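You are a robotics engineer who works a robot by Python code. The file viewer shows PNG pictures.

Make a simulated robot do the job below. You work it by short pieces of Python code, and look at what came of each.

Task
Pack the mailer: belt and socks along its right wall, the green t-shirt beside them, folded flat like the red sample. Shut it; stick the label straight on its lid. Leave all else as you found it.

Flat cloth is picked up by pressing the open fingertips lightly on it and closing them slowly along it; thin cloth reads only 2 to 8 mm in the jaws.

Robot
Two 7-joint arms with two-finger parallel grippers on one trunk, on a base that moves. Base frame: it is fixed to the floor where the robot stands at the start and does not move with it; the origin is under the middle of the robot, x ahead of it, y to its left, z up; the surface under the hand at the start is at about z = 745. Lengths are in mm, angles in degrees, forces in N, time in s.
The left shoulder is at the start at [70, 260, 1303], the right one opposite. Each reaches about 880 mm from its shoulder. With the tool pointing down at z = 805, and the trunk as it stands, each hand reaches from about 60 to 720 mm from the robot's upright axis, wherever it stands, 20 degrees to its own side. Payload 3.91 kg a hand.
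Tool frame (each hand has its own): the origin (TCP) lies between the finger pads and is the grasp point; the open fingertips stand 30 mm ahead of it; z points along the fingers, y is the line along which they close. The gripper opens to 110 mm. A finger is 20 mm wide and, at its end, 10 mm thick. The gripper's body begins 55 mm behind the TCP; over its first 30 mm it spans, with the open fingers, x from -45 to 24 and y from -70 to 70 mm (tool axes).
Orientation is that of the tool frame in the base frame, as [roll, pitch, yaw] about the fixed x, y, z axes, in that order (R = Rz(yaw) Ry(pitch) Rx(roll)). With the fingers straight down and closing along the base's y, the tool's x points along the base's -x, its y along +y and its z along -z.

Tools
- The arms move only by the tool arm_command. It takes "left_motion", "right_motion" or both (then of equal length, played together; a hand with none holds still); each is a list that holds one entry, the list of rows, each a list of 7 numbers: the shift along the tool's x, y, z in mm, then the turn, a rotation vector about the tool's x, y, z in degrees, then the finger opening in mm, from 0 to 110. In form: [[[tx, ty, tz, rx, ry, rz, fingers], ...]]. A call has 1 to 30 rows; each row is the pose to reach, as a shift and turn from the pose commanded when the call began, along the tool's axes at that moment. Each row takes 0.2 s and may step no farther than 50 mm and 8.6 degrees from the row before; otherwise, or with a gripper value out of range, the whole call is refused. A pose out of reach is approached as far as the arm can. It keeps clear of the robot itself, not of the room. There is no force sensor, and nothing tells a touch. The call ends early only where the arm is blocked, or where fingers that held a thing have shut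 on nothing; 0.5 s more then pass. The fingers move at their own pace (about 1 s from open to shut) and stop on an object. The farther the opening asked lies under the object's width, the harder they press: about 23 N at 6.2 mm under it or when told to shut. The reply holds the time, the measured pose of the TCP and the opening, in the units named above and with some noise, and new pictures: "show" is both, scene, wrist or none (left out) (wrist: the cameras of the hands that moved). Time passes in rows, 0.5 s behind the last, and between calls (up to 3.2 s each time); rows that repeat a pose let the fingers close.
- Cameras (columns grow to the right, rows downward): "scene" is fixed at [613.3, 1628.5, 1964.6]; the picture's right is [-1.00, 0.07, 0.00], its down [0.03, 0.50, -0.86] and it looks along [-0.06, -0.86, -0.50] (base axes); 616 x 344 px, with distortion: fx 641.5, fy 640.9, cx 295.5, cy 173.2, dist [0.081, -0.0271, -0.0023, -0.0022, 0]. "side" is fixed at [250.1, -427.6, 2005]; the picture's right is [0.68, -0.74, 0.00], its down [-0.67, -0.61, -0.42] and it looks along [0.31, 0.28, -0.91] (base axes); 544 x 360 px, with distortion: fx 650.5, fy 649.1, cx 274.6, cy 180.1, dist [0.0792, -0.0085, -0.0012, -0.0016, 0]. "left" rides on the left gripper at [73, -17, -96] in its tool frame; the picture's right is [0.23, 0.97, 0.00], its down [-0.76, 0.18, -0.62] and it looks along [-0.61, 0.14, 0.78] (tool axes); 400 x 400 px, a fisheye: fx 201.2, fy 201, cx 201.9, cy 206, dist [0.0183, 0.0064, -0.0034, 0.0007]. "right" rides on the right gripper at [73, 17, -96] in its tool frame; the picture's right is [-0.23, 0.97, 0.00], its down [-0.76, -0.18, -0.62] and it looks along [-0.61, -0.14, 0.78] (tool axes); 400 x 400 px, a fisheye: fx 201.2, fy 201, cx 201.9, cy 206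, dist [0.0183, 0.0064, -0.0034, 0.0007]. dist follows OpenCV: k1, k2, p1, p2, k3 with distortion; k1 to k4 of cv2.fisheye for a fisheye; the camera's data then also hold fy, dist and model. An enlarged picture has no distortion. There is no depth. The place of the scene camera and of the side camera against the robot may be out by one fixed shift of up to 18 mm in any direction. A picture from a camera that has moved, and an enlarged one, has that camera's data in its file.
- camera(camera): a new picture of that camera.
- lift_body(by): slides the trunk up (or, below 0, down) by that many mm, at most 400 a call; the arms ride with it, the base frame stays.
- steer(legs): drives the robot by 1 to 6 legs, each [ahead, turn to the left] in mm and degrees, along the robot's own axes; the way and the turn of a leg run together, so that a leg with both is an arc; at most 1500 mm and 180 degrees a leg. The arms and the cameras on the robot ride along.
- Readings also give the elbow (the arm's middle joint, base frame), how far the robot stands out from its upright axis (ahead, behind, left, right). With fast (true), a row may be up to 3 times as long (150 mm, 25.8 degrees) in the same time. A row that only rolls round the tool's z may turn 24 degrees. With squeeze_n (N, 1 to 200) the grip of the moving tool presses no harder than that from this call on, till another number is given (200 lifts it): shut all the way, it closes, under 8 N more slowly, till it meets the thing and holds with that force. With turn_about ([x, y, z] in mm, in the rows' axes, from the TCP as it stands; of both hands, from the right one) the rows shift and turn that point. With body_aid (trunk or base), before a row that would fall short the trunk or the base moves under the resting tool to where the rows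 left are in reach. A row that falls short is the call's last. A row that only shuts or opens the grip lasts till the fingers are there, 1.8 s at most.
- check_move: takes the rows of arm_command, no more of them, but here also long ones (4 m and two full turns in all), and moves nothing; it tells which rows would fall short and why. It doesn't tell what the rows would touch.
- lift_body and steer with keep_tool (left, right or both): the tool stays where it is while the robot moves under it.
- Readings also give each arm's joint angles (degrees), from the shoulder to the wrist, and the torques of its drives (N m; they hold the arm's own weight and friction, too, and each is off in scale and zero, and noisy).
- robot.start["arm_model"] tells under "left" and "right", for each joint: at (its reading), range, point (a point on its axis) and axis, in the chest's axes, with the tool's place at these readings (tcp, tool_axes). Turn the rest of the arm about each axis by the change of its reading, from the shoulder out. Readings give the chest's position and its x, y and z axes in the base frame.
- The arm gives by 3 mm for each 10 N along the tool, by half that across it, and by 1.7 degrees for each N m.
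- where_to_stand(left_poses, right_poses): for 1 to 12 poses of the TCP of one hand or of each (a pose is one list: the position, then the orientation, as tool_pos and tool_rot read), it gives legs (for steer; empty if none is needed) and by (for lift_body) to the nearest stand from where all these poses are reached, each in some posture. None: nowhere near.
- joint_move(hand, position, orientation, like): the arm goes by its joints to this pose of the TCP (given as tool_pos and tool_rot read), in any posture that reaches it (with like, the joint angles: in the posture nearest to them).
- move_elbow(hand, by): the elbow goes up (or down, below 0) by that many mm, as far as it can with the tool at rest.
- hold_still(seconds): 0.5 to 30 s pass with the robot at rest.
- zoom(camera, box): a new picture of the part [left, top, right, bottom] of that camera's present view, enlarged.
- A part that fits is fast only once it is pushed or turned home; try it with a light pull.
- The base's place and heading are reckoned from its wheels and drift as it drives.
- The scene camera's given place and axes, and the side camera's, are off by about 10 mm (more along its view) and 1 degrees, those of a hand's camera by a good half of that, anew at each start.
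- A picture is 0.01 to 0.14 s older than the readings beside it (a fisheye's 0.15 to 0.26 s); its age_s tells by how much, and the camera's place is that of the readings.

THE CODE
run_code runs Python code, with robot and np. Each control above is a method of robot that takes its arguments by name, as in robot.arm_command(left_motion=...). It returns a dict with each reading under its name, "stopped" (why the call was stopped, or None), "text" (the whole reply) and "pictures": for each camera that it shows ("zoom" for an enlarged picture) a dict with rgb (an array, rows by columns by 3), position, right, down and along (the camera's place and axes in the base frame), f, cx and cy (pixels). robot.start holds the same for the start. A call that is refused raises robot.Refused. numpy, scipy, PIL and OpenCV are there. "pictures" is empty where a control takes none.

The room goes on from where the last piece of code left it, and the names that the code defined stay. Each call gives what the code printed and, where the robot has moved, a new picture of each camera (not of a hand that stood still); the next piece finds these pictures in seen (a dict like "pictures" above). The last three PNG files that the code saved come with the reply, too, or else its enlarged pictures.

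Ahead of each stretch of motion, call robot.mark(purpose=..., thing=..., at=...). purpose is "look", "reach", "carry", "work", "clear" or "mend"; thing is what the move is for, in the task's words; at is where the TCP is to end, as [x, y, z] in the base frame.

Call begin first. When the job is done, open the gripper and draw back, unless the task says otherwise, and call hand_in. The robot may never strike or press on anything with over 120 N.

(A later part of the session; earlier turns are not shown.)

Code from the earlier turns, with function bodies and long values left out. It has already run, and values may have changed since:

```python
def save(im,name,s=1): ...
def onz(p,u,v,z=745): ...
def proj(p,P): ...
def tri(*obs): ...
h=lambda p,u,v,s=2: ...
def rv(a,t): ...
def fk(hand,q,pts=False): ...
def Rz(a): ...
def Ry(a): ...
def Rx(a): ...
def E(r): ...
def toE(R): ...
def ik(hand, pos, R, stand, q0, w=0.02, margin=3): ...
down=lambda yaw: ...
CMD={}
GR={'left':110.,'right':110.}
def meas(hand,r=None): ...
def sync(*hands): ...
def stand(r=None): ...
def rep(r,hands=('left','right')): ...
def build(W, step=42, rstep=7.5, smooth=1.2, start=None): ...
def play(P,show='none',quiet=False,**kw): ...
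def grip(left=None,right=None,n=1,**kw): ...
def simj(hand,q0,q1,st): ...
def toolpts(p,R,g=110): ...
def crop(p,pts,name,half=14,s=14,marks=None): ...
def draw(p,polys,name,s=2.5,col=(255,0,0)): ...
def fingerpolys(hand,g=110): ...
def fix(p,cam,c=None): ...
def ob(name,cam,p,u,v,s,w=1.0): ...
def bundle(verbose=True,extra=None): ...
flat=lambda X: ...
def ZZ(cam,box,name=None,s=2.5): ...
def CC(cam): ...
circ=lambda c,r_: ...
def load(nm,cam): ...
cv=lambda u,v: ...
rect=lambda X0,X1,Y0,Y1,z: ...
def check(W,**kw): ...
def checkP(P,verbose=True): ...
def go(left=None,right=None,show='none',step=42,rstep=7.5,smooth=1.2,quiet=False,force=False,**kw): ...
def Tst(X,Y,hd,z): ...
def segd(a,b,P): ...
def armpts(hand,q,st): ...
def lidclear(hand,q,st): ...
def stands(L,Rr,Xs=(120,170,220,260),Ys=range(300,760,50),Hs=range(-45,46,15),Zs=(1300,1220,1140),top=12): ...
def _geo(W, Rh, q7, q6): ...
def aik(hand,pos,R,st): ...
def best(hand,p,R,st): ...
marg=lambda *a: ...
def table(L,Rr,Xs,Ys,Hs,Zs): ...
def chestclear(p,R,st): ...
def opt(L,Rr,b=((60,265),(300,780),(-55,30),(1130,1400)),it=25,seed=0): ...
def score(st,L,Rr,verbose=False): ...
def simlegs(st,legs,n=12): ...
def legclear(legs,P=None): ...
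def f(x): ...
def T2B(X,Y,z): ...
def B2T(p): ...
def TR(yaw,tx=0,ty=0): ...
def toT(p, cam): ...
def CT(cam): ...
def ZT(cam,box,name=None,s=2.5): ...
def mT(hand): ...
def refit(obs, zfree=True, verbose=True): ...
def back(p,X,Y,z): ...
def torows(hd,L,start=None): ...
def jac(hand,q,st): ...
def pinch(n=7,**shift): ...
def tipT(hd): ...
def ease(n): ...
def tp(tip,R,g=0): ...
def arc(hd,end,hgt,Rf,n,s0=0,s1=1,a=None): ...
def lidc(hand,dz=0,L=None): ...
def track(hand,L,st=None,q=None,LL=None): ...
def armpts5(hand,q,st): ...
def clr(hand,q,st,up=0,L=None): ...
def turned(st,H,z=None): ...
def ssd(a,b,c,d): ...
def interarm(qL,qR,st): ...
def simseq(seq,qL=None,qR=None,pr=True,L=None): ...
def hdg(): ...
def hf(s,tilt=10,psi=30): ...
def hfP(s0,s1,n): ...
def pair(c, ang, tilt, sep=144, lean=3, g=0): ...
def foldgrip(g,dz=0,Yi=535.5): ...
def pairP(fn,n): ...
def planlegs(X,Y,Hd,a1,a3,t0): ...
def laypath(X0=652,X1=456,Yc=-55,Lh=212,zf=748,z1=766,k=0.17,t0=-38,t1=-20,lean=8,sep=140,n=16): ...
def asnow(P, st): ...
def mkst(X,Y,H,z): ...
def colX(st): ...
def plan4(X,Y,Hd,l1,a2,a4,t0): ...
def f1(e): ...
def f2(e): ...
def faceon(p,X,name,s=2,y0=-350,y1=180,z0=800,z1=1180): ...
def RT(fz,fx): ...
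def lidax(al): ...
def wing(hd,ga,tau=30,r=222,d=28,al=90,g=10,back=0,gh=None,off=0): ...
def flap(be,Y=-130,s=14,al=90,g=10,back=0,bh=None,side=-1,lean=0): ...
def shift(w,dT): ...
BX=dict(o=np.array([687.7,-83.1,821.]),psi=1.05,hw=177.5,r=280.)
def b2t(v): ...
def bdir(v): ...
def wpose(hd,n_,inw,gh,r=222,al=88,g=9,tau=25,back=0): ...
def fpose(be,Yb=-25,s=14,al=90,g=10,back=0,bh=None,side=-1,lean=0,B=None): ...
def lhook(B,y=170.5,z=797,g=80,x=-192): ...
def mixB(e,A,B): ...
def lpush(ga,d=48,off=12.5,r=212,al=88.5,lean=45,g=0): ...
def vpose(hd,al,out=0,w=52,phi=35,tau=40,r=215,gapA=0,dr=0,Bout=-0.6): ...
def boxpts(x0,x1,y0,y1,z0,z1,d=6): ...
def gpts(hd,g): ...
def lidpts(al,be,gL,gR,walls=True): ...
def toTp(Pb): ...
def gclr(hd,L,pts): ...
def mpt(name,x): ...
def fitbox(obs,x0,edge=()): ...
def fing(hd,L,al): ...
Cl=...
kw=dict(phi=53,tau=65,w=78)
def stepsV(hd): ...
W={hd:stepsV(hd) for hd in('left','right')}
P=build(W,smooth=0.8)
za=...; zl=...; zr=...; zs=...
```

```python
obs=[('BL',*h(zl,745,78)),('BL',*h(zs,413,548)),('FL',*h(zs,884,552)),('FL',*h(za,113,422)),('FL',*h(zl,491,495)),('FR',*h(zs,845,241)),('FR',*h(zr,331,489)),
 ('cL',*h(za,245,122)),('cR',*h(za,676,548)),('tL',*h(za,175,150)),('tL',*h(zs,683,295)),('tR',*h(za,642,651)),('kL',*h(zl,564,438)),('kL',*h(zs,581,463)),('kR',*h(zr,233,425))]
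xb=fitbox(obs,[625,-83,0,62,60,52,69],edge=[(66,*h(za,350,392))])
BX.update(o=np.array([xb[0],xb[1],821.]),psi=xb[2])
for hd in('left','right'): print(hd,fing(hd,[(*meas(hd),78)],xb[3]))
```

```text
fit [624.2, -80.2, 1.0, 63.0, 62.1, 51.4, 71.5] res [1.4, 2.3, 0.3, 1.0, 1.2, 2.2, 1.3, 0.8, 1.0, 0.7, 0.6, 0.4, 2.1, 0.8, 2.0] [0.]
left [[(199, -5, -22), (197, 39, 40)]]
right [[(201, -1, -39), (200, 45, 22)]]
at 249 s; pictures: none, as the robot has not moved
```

```python
W={'left':[vpose('left',62.5,out=22,r=199,Bout=0,**kw)+(10,),vpose('left',62.5,r=195,Bout=-4,**kw)+(9,)],
   'right':[vpose('right',62.5,out=11,r=199,Bout=0,**kw)+(10,),vpose('right',62.5,r=195,Bout=-3,**kw)+(9,)]}
P=build(W,smooth=0.8)
if checkP(P):
    robot.mark(purpose='work',thing="mailer's lid wings",at=[float(x) for x in W['right'][-1][0]])
    play(P)
    za=ZT('side',[100,100,440,360],'za.png',2);zs=ZT('scene',[220,130,380,270],'zs.png',2)
    zl=ZT('left',[60,0,280,240]);zr=ZT('right',[130,0,350,240]);save(np.hstack([zl['rgb'],zr['rgb']]),'zlr.png',2)
```

```text
6 rows: every row is in reach
left [ 531.9   29.8 1000. ] [159.1  40.5  15. ] w 78.2 q [  82   29 -123   87  -37   37    1] elb [522.0, 304.0, 1351.0]
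right [ 506.4 -293.3  999.8] [-158.8   40.6  -24. ] w 78.5 q [  78   33 -115   84  -48   37   -9] elb [434.0, -551.0, 1335.0]
t 250.8 stand [  78.8  -78.7   -5.  1416.1]
dev {'left': array([-1.2,  0.4,  1.4]), 'right': array([-1.1, -0.1,  1.2])}
at 251 s; pictures: scene, right, left, side, za.png, zs.png, zlr.png
```

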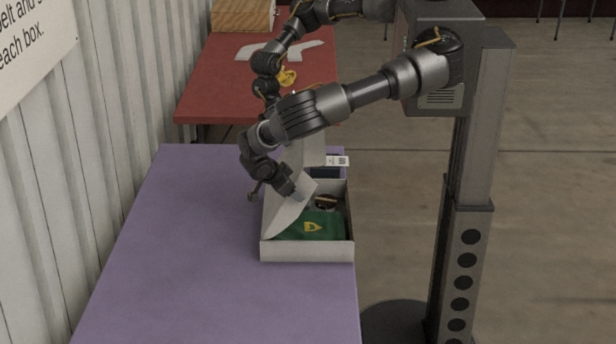

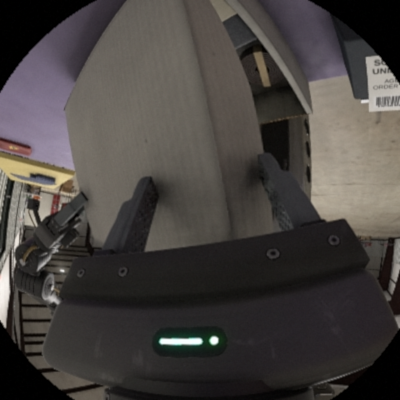

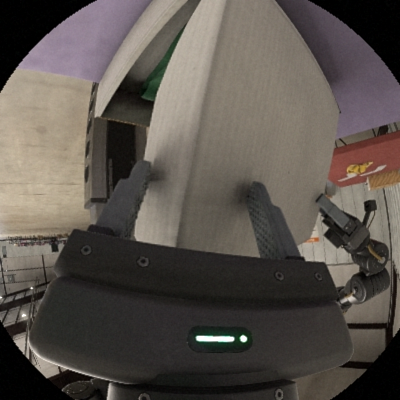

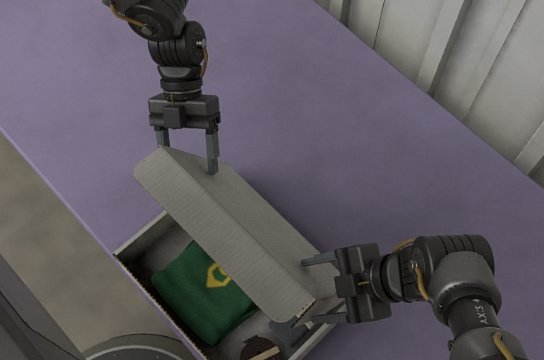

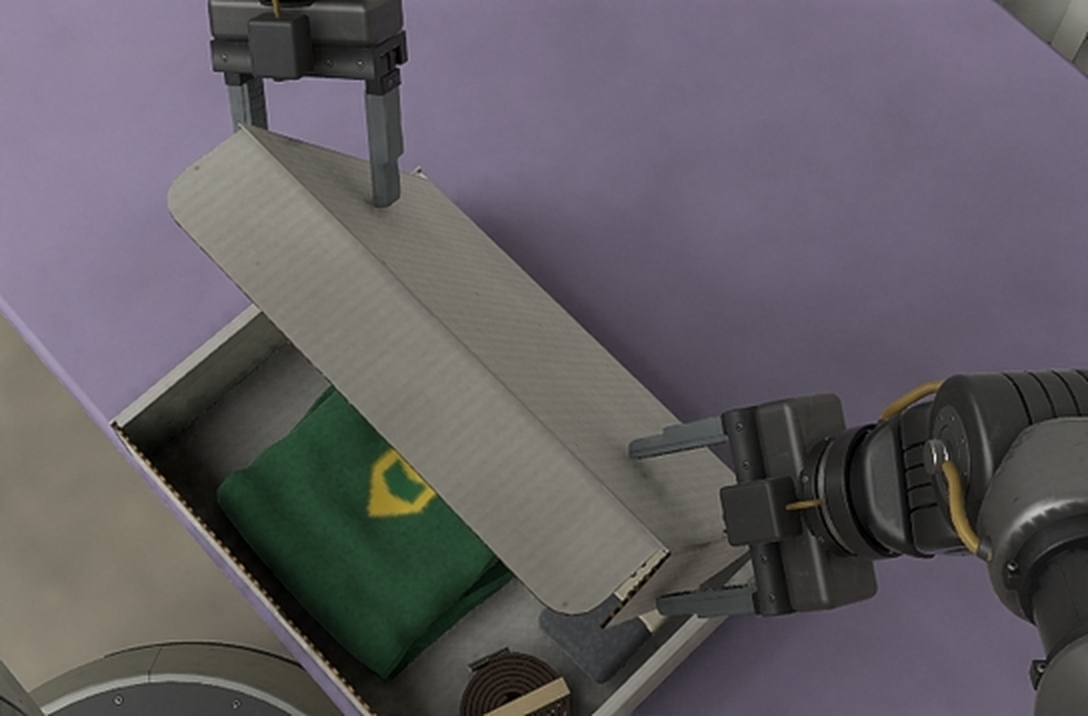

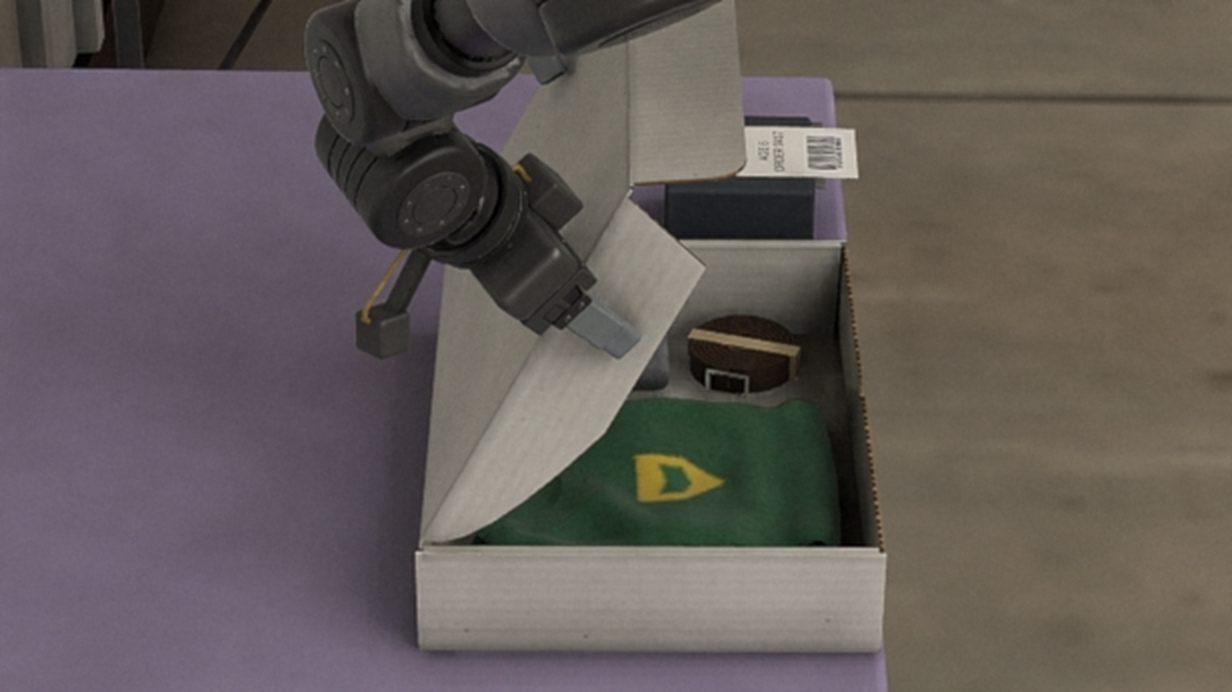

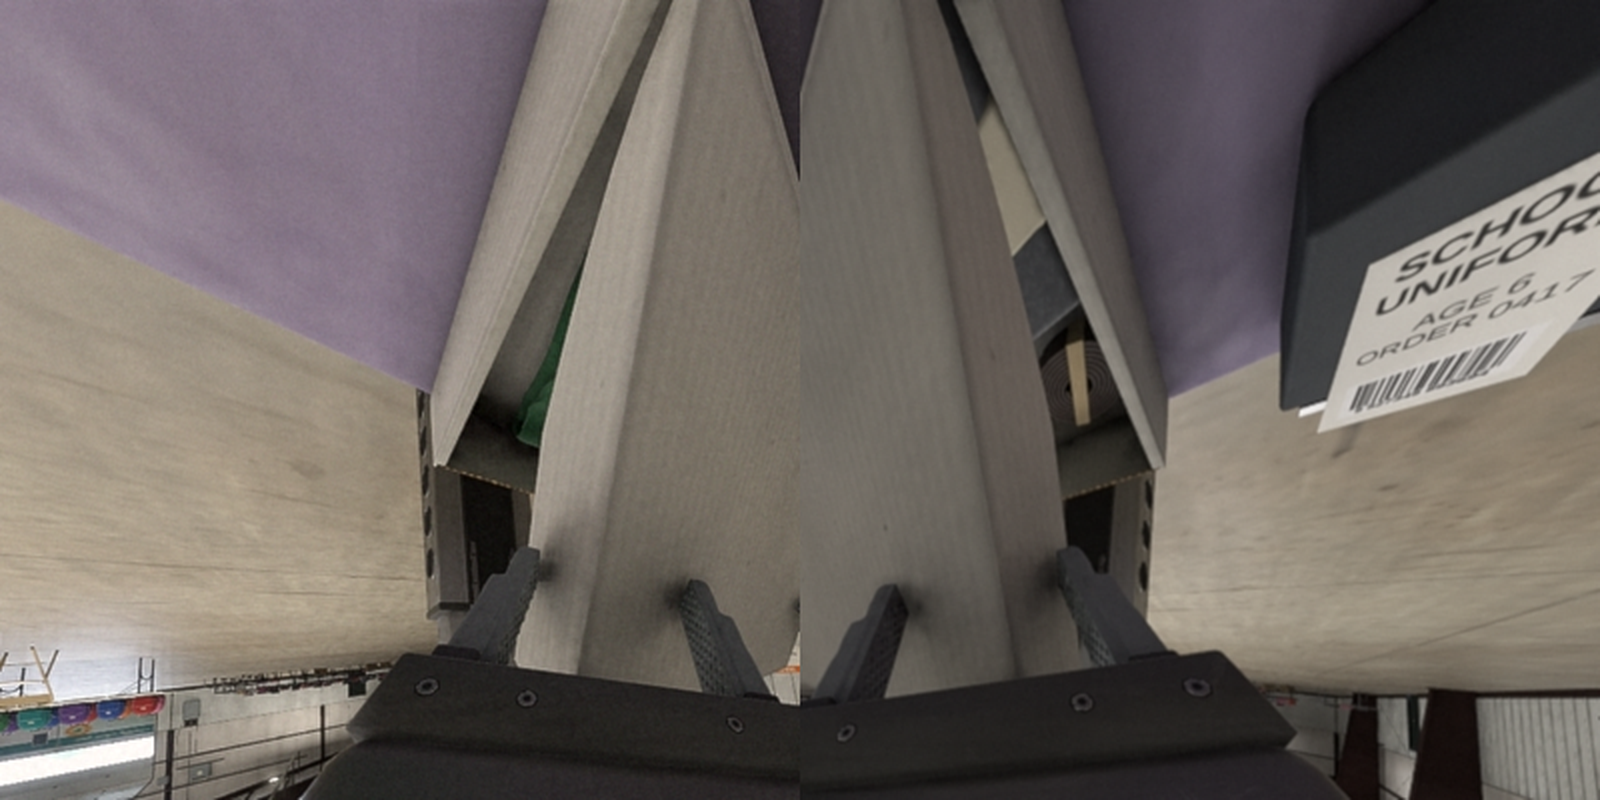

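```python
o0=BX['o'].copy()-[1.5,0,0];psi0=BX['psi'];P={'left':[],'right':[]}
for e in ease(10):
    BX.update(o=o0+np.array([45*e,0,0]),psi=psi0*(1-e))
    for hd in P: P[hd].append(vpose(hd,62.3-41.3*e,r=195,Bout=-3.5,**kw))
if checkP(P):
    robot.mark(purpose='work',thing="mailer's lid",at=[float(x) for x in P['right'][-1][0]])
    play(P)
    za=ZT('side',[100,100,440,360],'za.png',2);zs=ZT('scene',[220,150,380,270],'zs.png',2)
    zl=ZT('left',[40,0,300,250]);zr=ZT('right',[110,0,370,250]);save(np.hstack([zl['rgb'],zr['rgb']]),'zlr.png',2)
```

```text
10 rows: every row is in reach
left [483.5  35.7 896.4] [146.1   0.6   8.9] w 77.9 q [  65   39 -123  105  -11  -17  -30] elb [463.0, 367.0, 1266.0]
right [ 451.3 -286.6  896.2] [-146.     0.5  -20. ] w 78.7 q [  60   44 -116  106  -15  -16  -34] elb [348.0, -609.0, 1258.0]
t 253.2 stand [  78.8  -78.9   -5.  1415.1]
dev {'left': array([-0.9, -0.4,  1.3]), 'right': array([-2. , -0.7,  1.1])}
at 253 s; pictures: scene, right, left, side, za.png, zs.png, zlr.png
```

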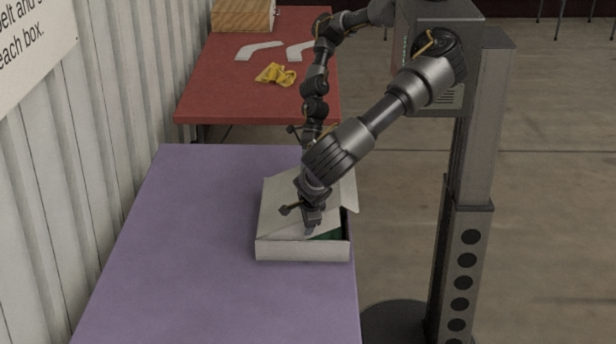

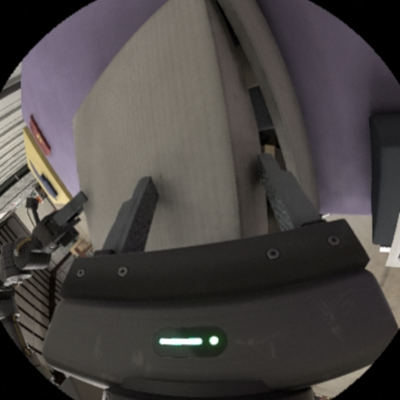

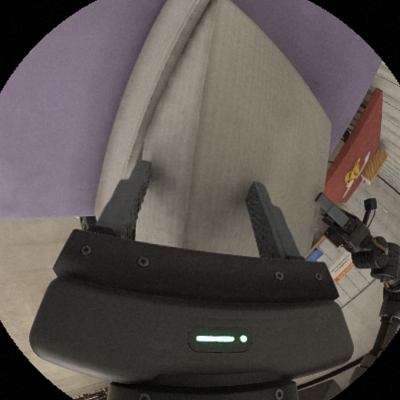

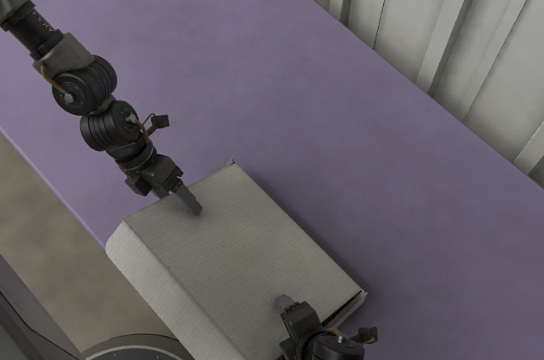

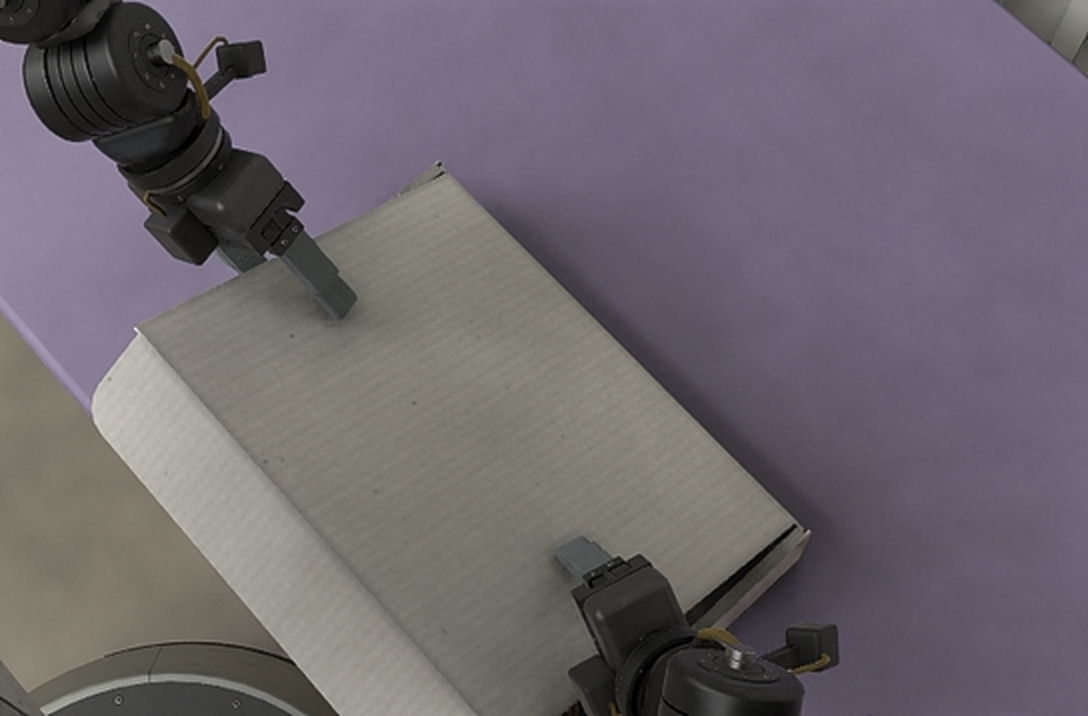

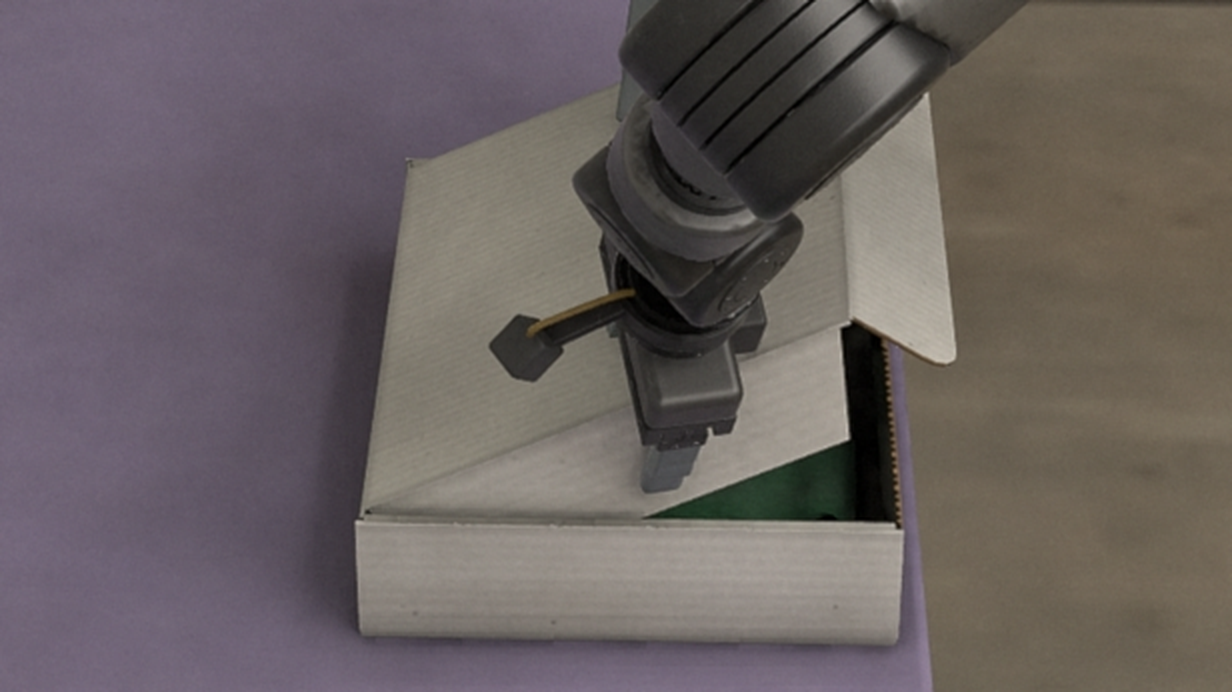

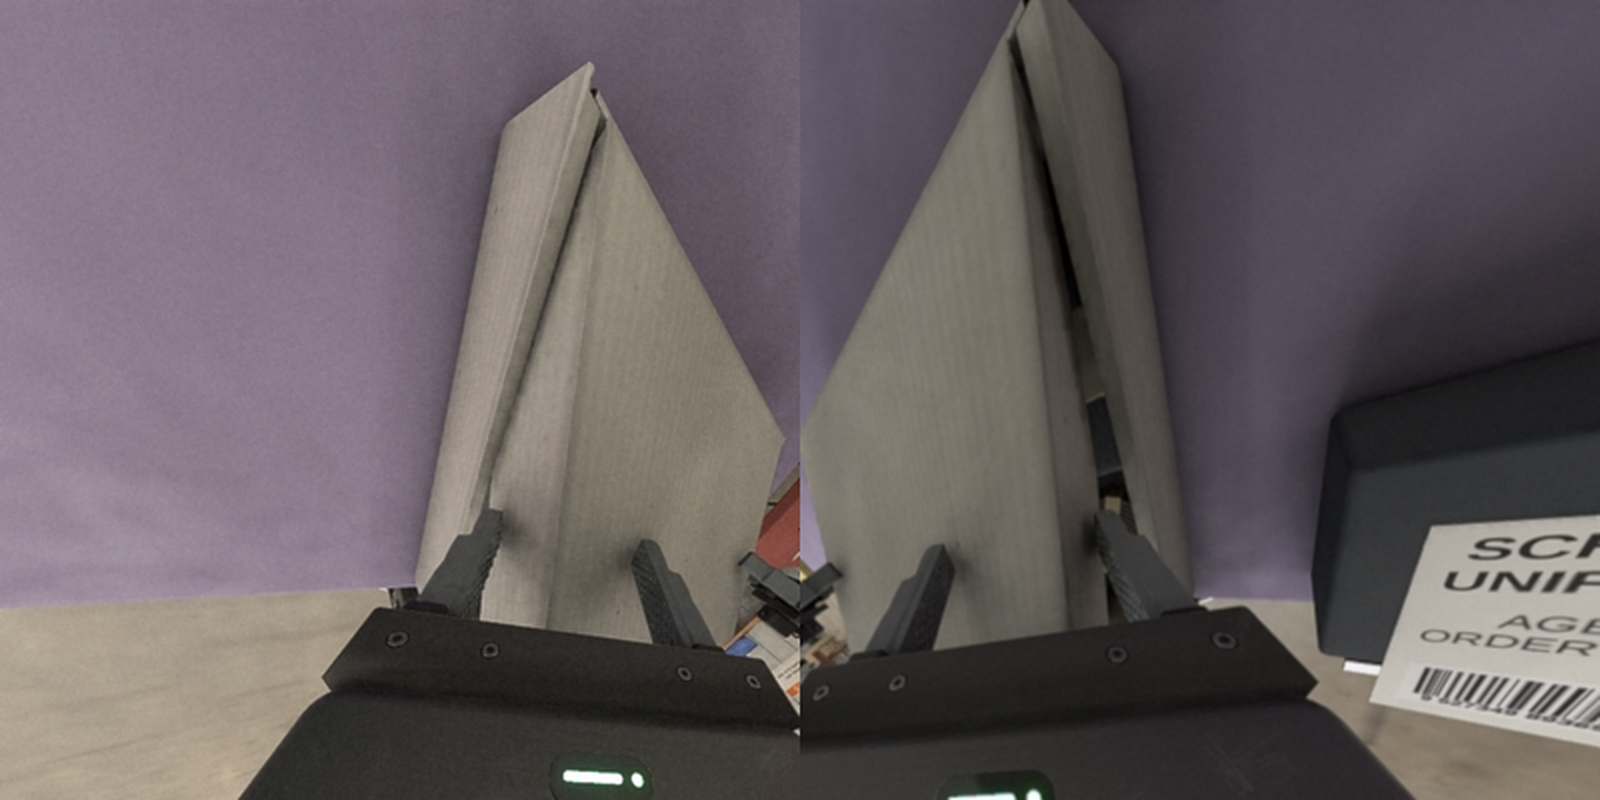

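```python
obs=[('BL',*h(zl,592,64)),('BL',*h(zs,355,520)),('BL',*h(za,440,162)),('FL',*h(zs,904,529)),('BR',*h(za,811,533)),('BR',*h(zs,405,158)),
 ('cL',*h(za,135,329)),('cL',*h(zs,851,322)),('tL',*h(zs,850,439))]
xb=fitbox(obs,[636,-82,0,23,60,93,97],edge=[(66,*h(za,200,548)),(66,*h(zs,943,230))])
BX.update(o=np.array([xb[0],xb[1],821.]),psi=xb[2])
for hd in('left','right'): print(hd,fing(hd,[(*meas(hd),78)],xb[3]),tipT(hd))
print(mpt((66,0),xb),mpt((0,0),xb),mpt('FL',xb),mpt('FR',xb))
```

```text
fit [631.9, -86.1, -0.4, 25.3, 55.5, 88.9, 97.0] res [3.0, 1.2, 0.8, 0.4, 2.3, 0.8, 2.1, 1.0, 0.1] [ 0.3 -0.3]
left [[(164, -2, -61), (161, 44, 1)]] [487.4  65.2 870.3]
right [[(163, -2, -69), (159, 43, -7)]] [ 487.4 -225.6  870.3]
[322.6 -84.1 906.9] [379.7 -84.5 940.2] [349.1 104.7 821. ] [ 346.7 -273.3  821. ]
at 253 s; pictures: none, as the robot has not moved
```

```python
def fv(al,rB,nB=35,w=58,ang=39,Yb=-22,lean=10,lift=0,B=None):
    B=B or BX;M=Rz(B['psi']);u,n=lidax(al);a=np.radians(ang);l=np.radians(lean)
    ca=np.cos(a)*u+np.sin(a)*n;f0=-np.sin(a)*u+np.cos(a)*n;f=f0*np.cos(l)+np.sin(l)*np.array([0,1.,0])
    c=rB*u+nB*n-w/2*ca-10*np.sin(l)*f0+np.array([0,Yb,lift])
    return tp(B['o']+M@c,RT(M@f,M@[0,-1.,0]),w)
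def rstop(Xh,z=792,Y=-62,tx=14,ty=-14,g=96,dx=0):
    return tp((Xh+2+11/np.cos(np.radians(tx))+(821-z)*np.tan(np.radians(tx))+dx,Y,z),TR(-180,tx,ty),g)
Bs=dict(o=np.array([660.,-86,821.]),psi=0.)
def backoff(hd,d): p,R=CMD[hd];return (p-d*R[:,2],R,GR[hd])
WR=[shift(backoff('right',32),(0,-6,0))+(25,),tp((420,-175,985),TR(135,14,22),66),fv(25,316,lift=42),fv(25,314)+(18,)]
PR=build({'right':WR})
WL=[shift(backoff('left',32),(0,6,0))+(25,),tp((600,-10,915),TR(-180,12,-24),88),rstop(660,z=850,dx=10),rstop(660)+(25,)]
PL=build({'left':WL})
lp=lidpts(25,57,90,90)
print(gclr('right',PR['right'],lp));print(gclr('left',PL['left'],lp))
T_=[fv(24,300,B=mixB(0.5,BX,Bs)),fv(20,272,B=Bs),fv(9,272,B=Bs)]
for q,e in track('right',PR['right']+T_)[-6:]: print(np.round(q).astype(int),e)
for q,e in track('left',PL['left'])[-2:]: print(np.round(q).astype(int),e)
n1,n2=len(PR['right']),len(PL['left']);print(n1,n2)
cl=(CMD['left'][0],CMD['left'][1],GR['left'])
Pab={'right':PR['right']+[PR['right'][-1]]*(n2-2),'left':[cl]*(n1-2)+PL['left']}
checkP({'right':Pab['right']+T_,'left':Pab['left']+[PL['left'][-1]]*3})
ql=track('left',Pab['left']);qr=track('right',Pab['right']);print([interarm(a[0],b[0],stand()) for a,b in zip(ql,qr)])
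```

```text
[(0, 22), (8, 39), (0, 45), (2, 52), (17, 72), (26, 88), (26, 93), (26, 100), (30, 107), (35, 112), (41, 115), (38, 114), (23, 100), (8, 83), (2, 75)]
[(7, 26), (18, 43), (6, 48), (6, 58), (26, 75), (42, 89), (40, 86), (33, 78), (33, 67), (32, 48), (28, 28), (26, 20)]
[  85  -22 -140  132  -61  -49  149] 0.0
[  83  -20 -141  129  -60  -50  145] 0.0
[  81  -20 -142  128  -59  -51  143] 0.0
[  82  -15 -142  124  -53  -50  132] 0.0
[  79  -13 -145  117  -46  -52  122] 0.0
[  64  -14 -146  107  -62  -68  130] 0.0
[  64   -4 -126   45  -29   -2  -33] 0.0
[  63   -6 -127   41  -28    0  -34] 0.0
15 12
28 rows: every row is in reach
[391, 401, 388, 371, 357, 346, 336, 326, 317, 309, 301, 293, 287, 284, 288, 283, 277, 278, 285, 294, 294, 285, 282, 276, 269]
at 253 s; pictures: scene, side
```

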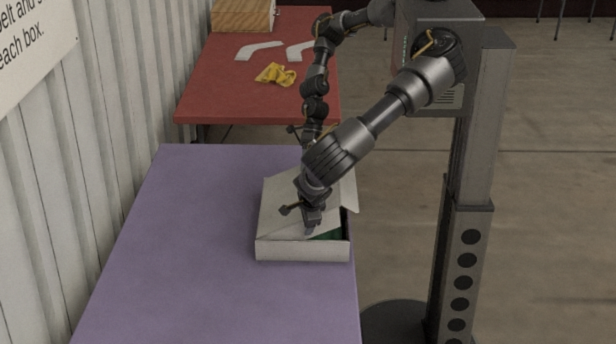

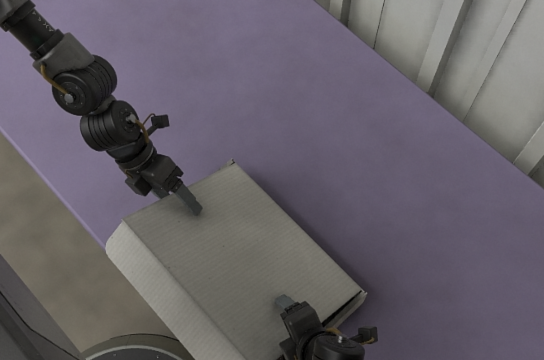

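```python
LN=18
WR=[shift(backoff('right',58),(0,-4,6))+(30,),tp((420,-178,995),TR(135,14,24),66),fv(25,316,lift=42,lean=LN),fv(25,313,lean=LN)+(18,)]
PR=build({'right':WR})
WL=[shift(backoff('left',52),(0,4,6))+(30,),tp((605,0,920),TR(-180,12,-22),88),rstop(660,z=850,dx=8),rstop(660)+(25,)]
PL=build({'left':WL})
print([c[0] for c in gclr('right',PR['right'],lp)],[c[0] for c in gclr('left',PL['left'],lp)])
T_=[fv(24,300,B=mixB(0.5,BX,Bs),lean=LN),fv(20,272,B=Bs,lean=LN),fv(9,272,B=Bs,lean=LN)]
for q,e in track('right',PR['right']+T_)[-4:]: print(np.round(q).astype(int),e)
n1,n2=len(PR['right']),len(PL['left'])
Pab={'right':PR['right']+[PR['right'][-1]]*(n2-2),'left':[cl]*(n1-2)+PL['left']}
if checkP({'right':Pab['right']+T_,'left':Pab['left']+[PL['left'][-1]]*3}):
    robot.mark(purpose='reach',thing="mailer's tuck flap",at=[float(x) for x in WR[-1][0]])
    play(Pab)
    za=ZT('side',[100,100,440,360],'za.png',2);zs=ZT('scene',[220,150,380,270],'zs.png',2)
    zl=ZT('left',[60,60,340,280]);zr=ZT('right',[90,20,350,260]);save(np.hstack([zl['rgb'],zr['rgb']]),'zlr.png',2)
```

```text
[0, 13, 19, 10, 19, 30, 36, 32, 31, 34, 38, 42, 37, 22, 8, 2] [7, 22, 25, 16, 25, 41, 51, 44, 33, 32, 31, 27, 26]
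[  80   -9 -143  130  -43  -61  121] 0.0
[  79   -4 -142  126  -35  -58  108] 0.0
[  78   -1 -146  119  -23  -58   94] 0.0
[  59    9 -146  111   20  -72   38] 0.2
30 rows: every row is in reach
right [ 334.9 -149.   959.8] [-165.2   17.4  -91.1] w 57.4 q [  70    1 -128  130  -62  -62  120] elb [476.0, -358.0, 1267.0]
left [ 659.  -119.2  820.4] [166.2 -13.9  -5.7] w 96.7 q [  62   -5 -125   41  -29   -1  -35] elb [488.0, 86.0, 1225.0]
t 259.1 stand [  79.1  -78.9   -5.  1415. ]
dev {'right': array([-1.5, -1.3,  0.5]), 'left': array([-1.6, -1.4,  0.2])}
at 259 s; pictures: scene, right, left, side, za.png, zs.png, zlr.png
```

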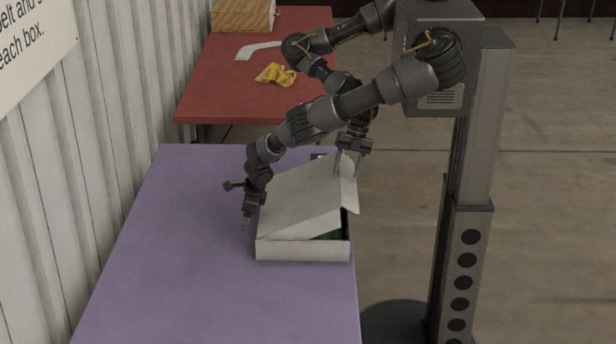

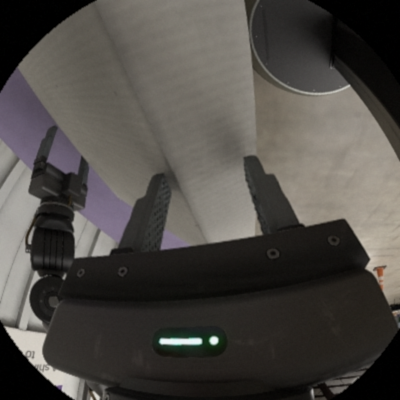

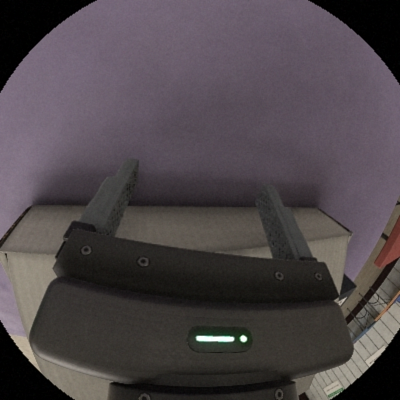

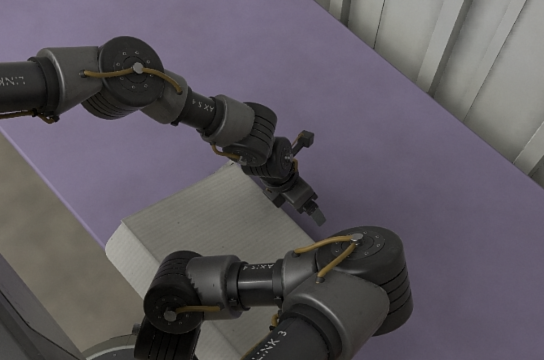

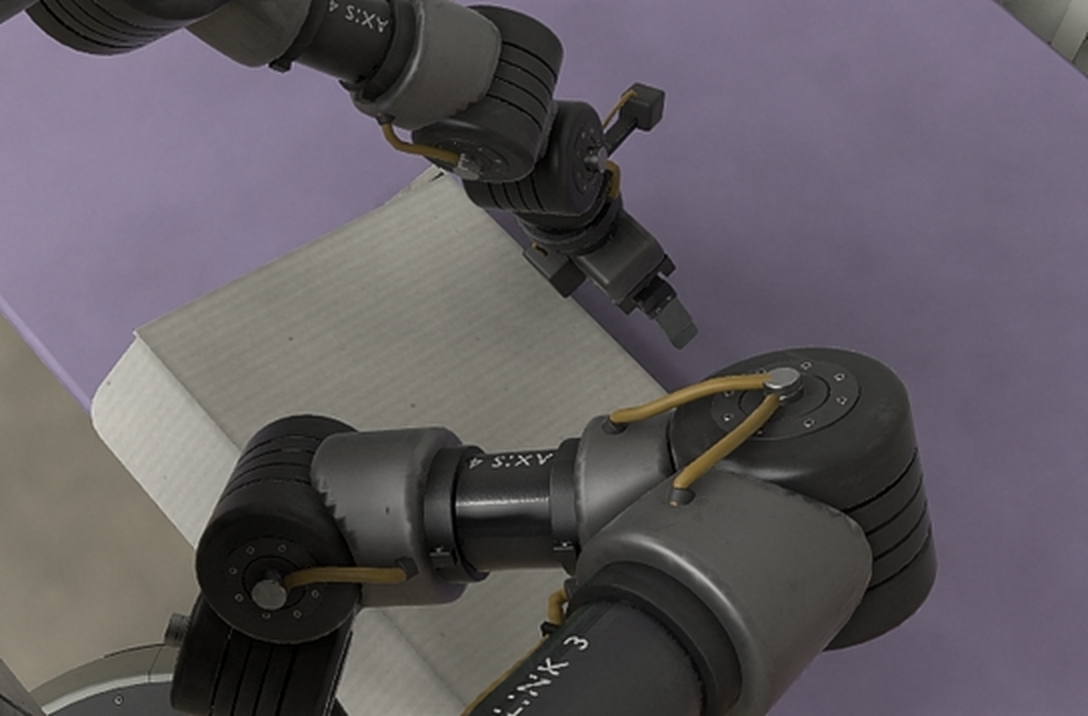

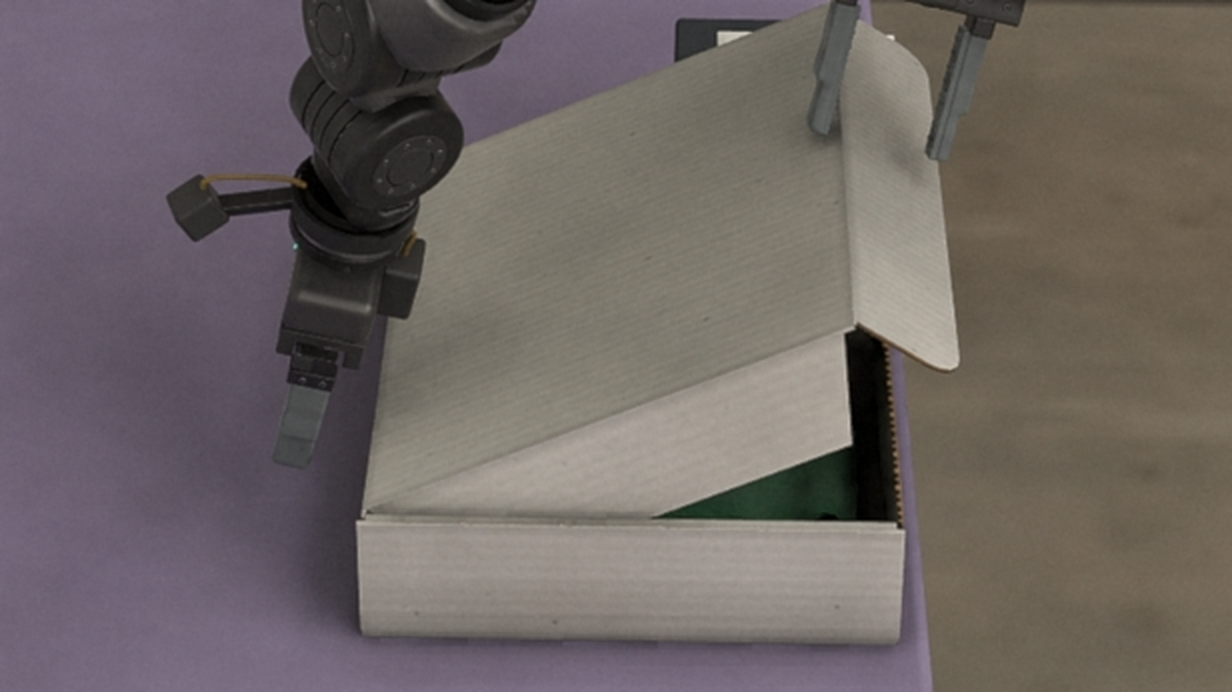

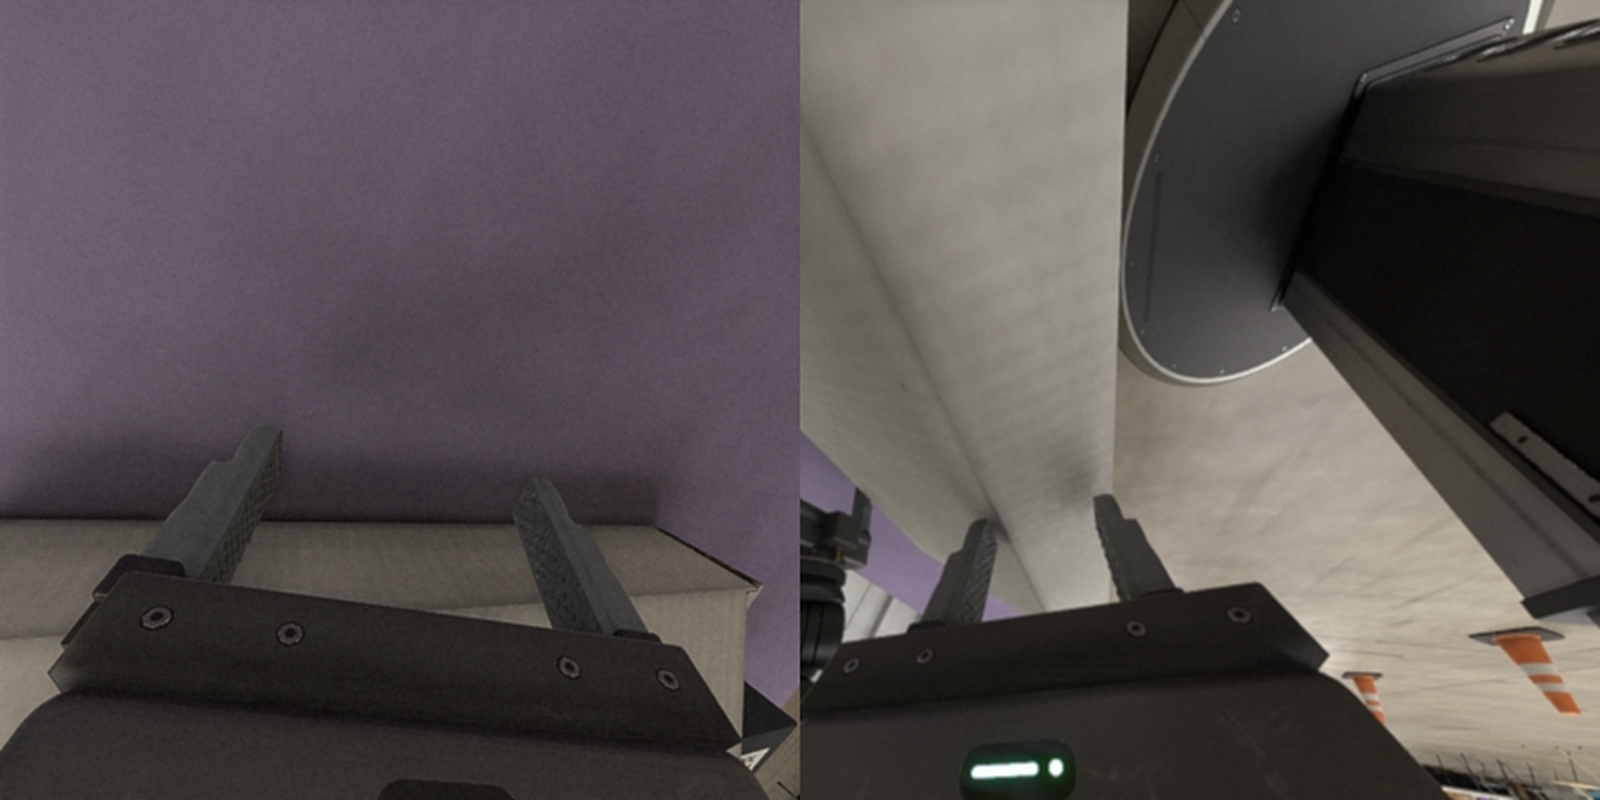

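```python
B0=dict(BX)
W={'right':[fv(24.5,300,B=B0,lean=LN)+(12,),fv(23.5,296,B=Bs,lean=LN)+(12,),fv(19,269,B=Bs,lean=LN)+(9,)]}
P=build(W,smooth=1.0)
if checkP(P):
    robot.mark(purpose='work',thing="mailer's tuck flap",at=[float(x) for x in W['right'][-1][0]])
    play(P);print('left dev',meas('left')[0]-CMD['left'][0])
    za=ZT('side',[100,130,380,360],'za.png',2);zs=ZT('scene',[235,170,365,270],'zs.png',2)
    zr=ZT('right',[90,20,350,260],'zr.png',2)
```

```text
9 rows: every row is in reach
right [ 388.5 -154.9  916.1] [-159.5   16.9  -88.9] w 58.3 q [  64   13 -127  118  -34  -62   77] elb [449.1, -436.0, 1238.0]
t 261.2 stand [  78.5  -78.8   -5.  1415. ]
dev {'right': array([-4.5, -0.1,  1. ])}
left dev [-0.5 -0.7  1.3]
at 261 s; pictures: scene, right, side, za.png, zs.png, zr.png
```

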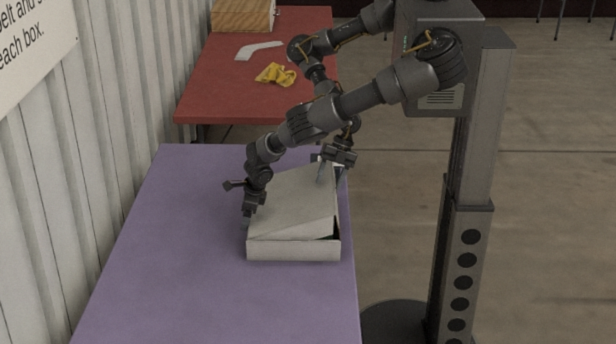

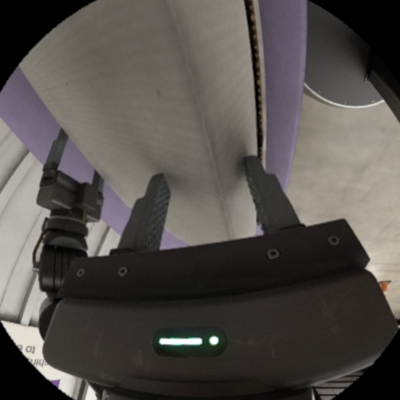

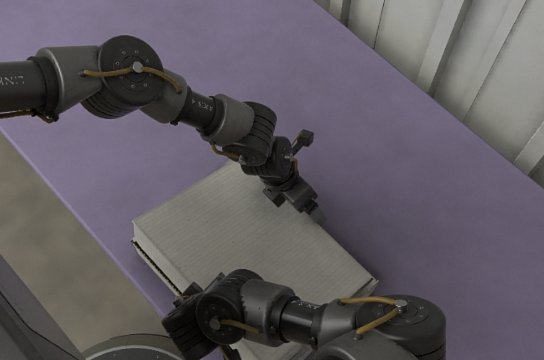

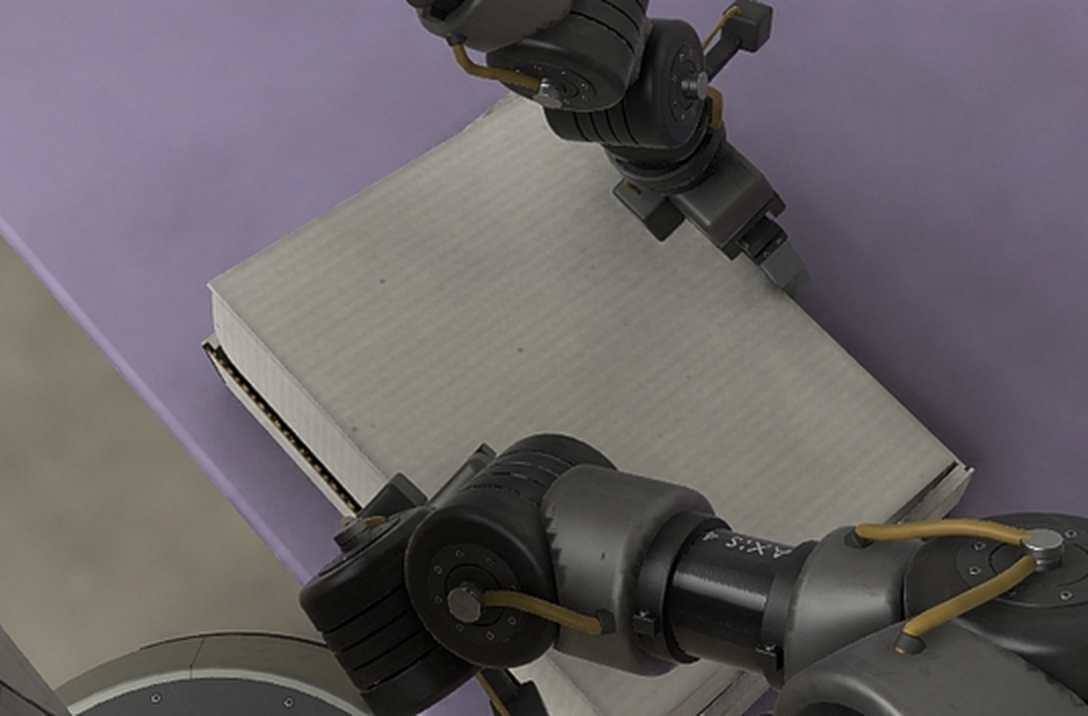

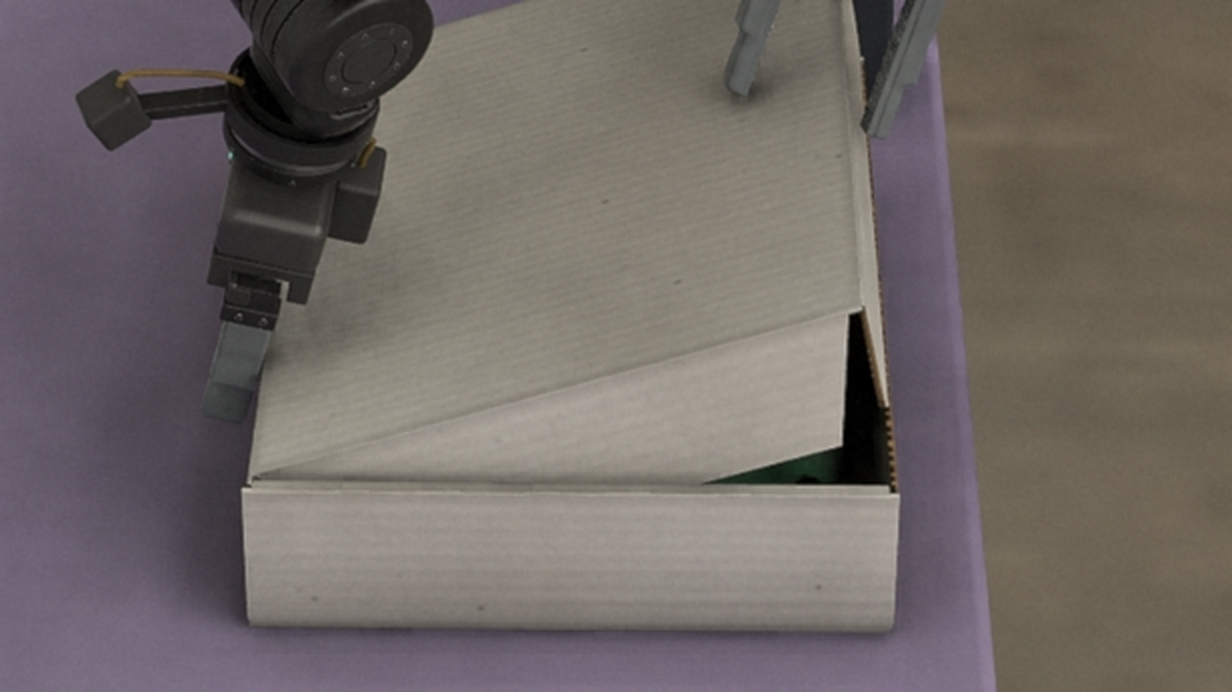

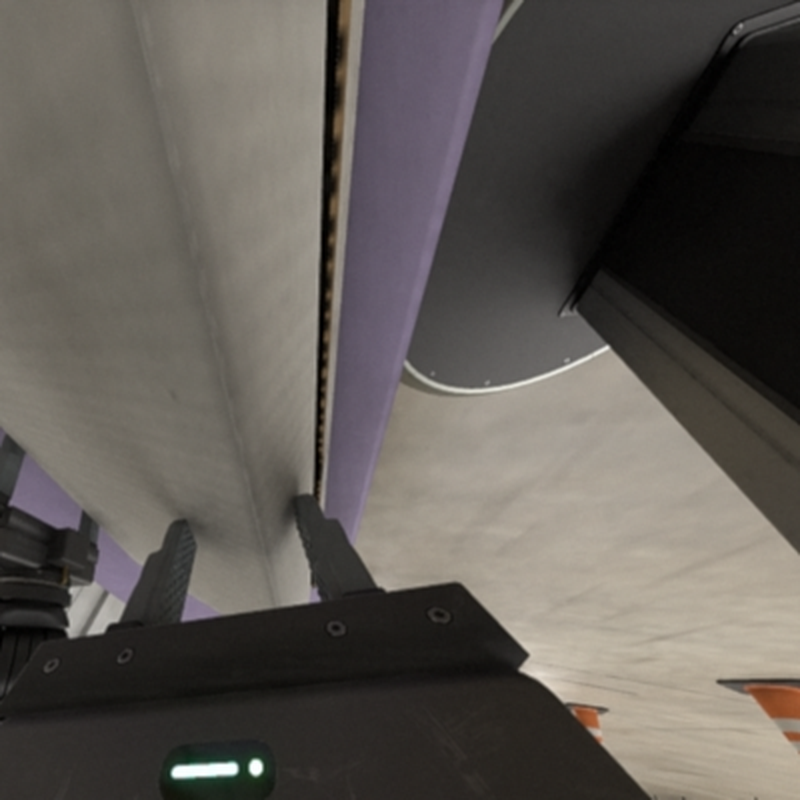

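```python
obs=[('BL',*h(zs,242,488)),('FL',*h(zs,900,493)),('FL',*h(za,202,345)),('BR',*h(za,974,470)),('cL',*h(za,208,285)),('cL',*h(zs,862,308)),('tL',*h(zs,842,446))]
xb=fitbox(obs,[660,-86,0,18,95,90,90],edge=[(66,*h(za,300,440)),(66,*h(zr,326,100)),(66,*h(zr,315,450)),(66,*h(zs,884,405))])
BX.update(o=np.array([xb[0],xb[1],821.]),psi=xb[2]);print(fing('right',[(*meas('right'),58)],xb[3]))
t=mpt((66,0),xb);print(t,'radius',np.hypot(t[0]-xb[0],t[2]-821),'wall inner',onz(*h(zr,338,100),821),onz(*h(zr,349,100),821))
zs2=ZT('scene',[315,205,355,250],'zs2.png',2)
```

```text
fit [660.8, -84.9, 0.4, 18.3, 96.2, 87.7, 90.0] res [1.0, 0.5, 0.8, 1.4, 1.9, 0.5, 0.2] [ 2.3 -0.6 -0.4 -1.3]
[[(233, -7, -164), (278, 27, -164)]]
[382.1 -86.6 844.3] radius 279.6468962396221 wall inner [ 382.6 -220.2  821. ] [ 379.5 -219.6  821. ]
at 261 s; pictures: zs2.png
```

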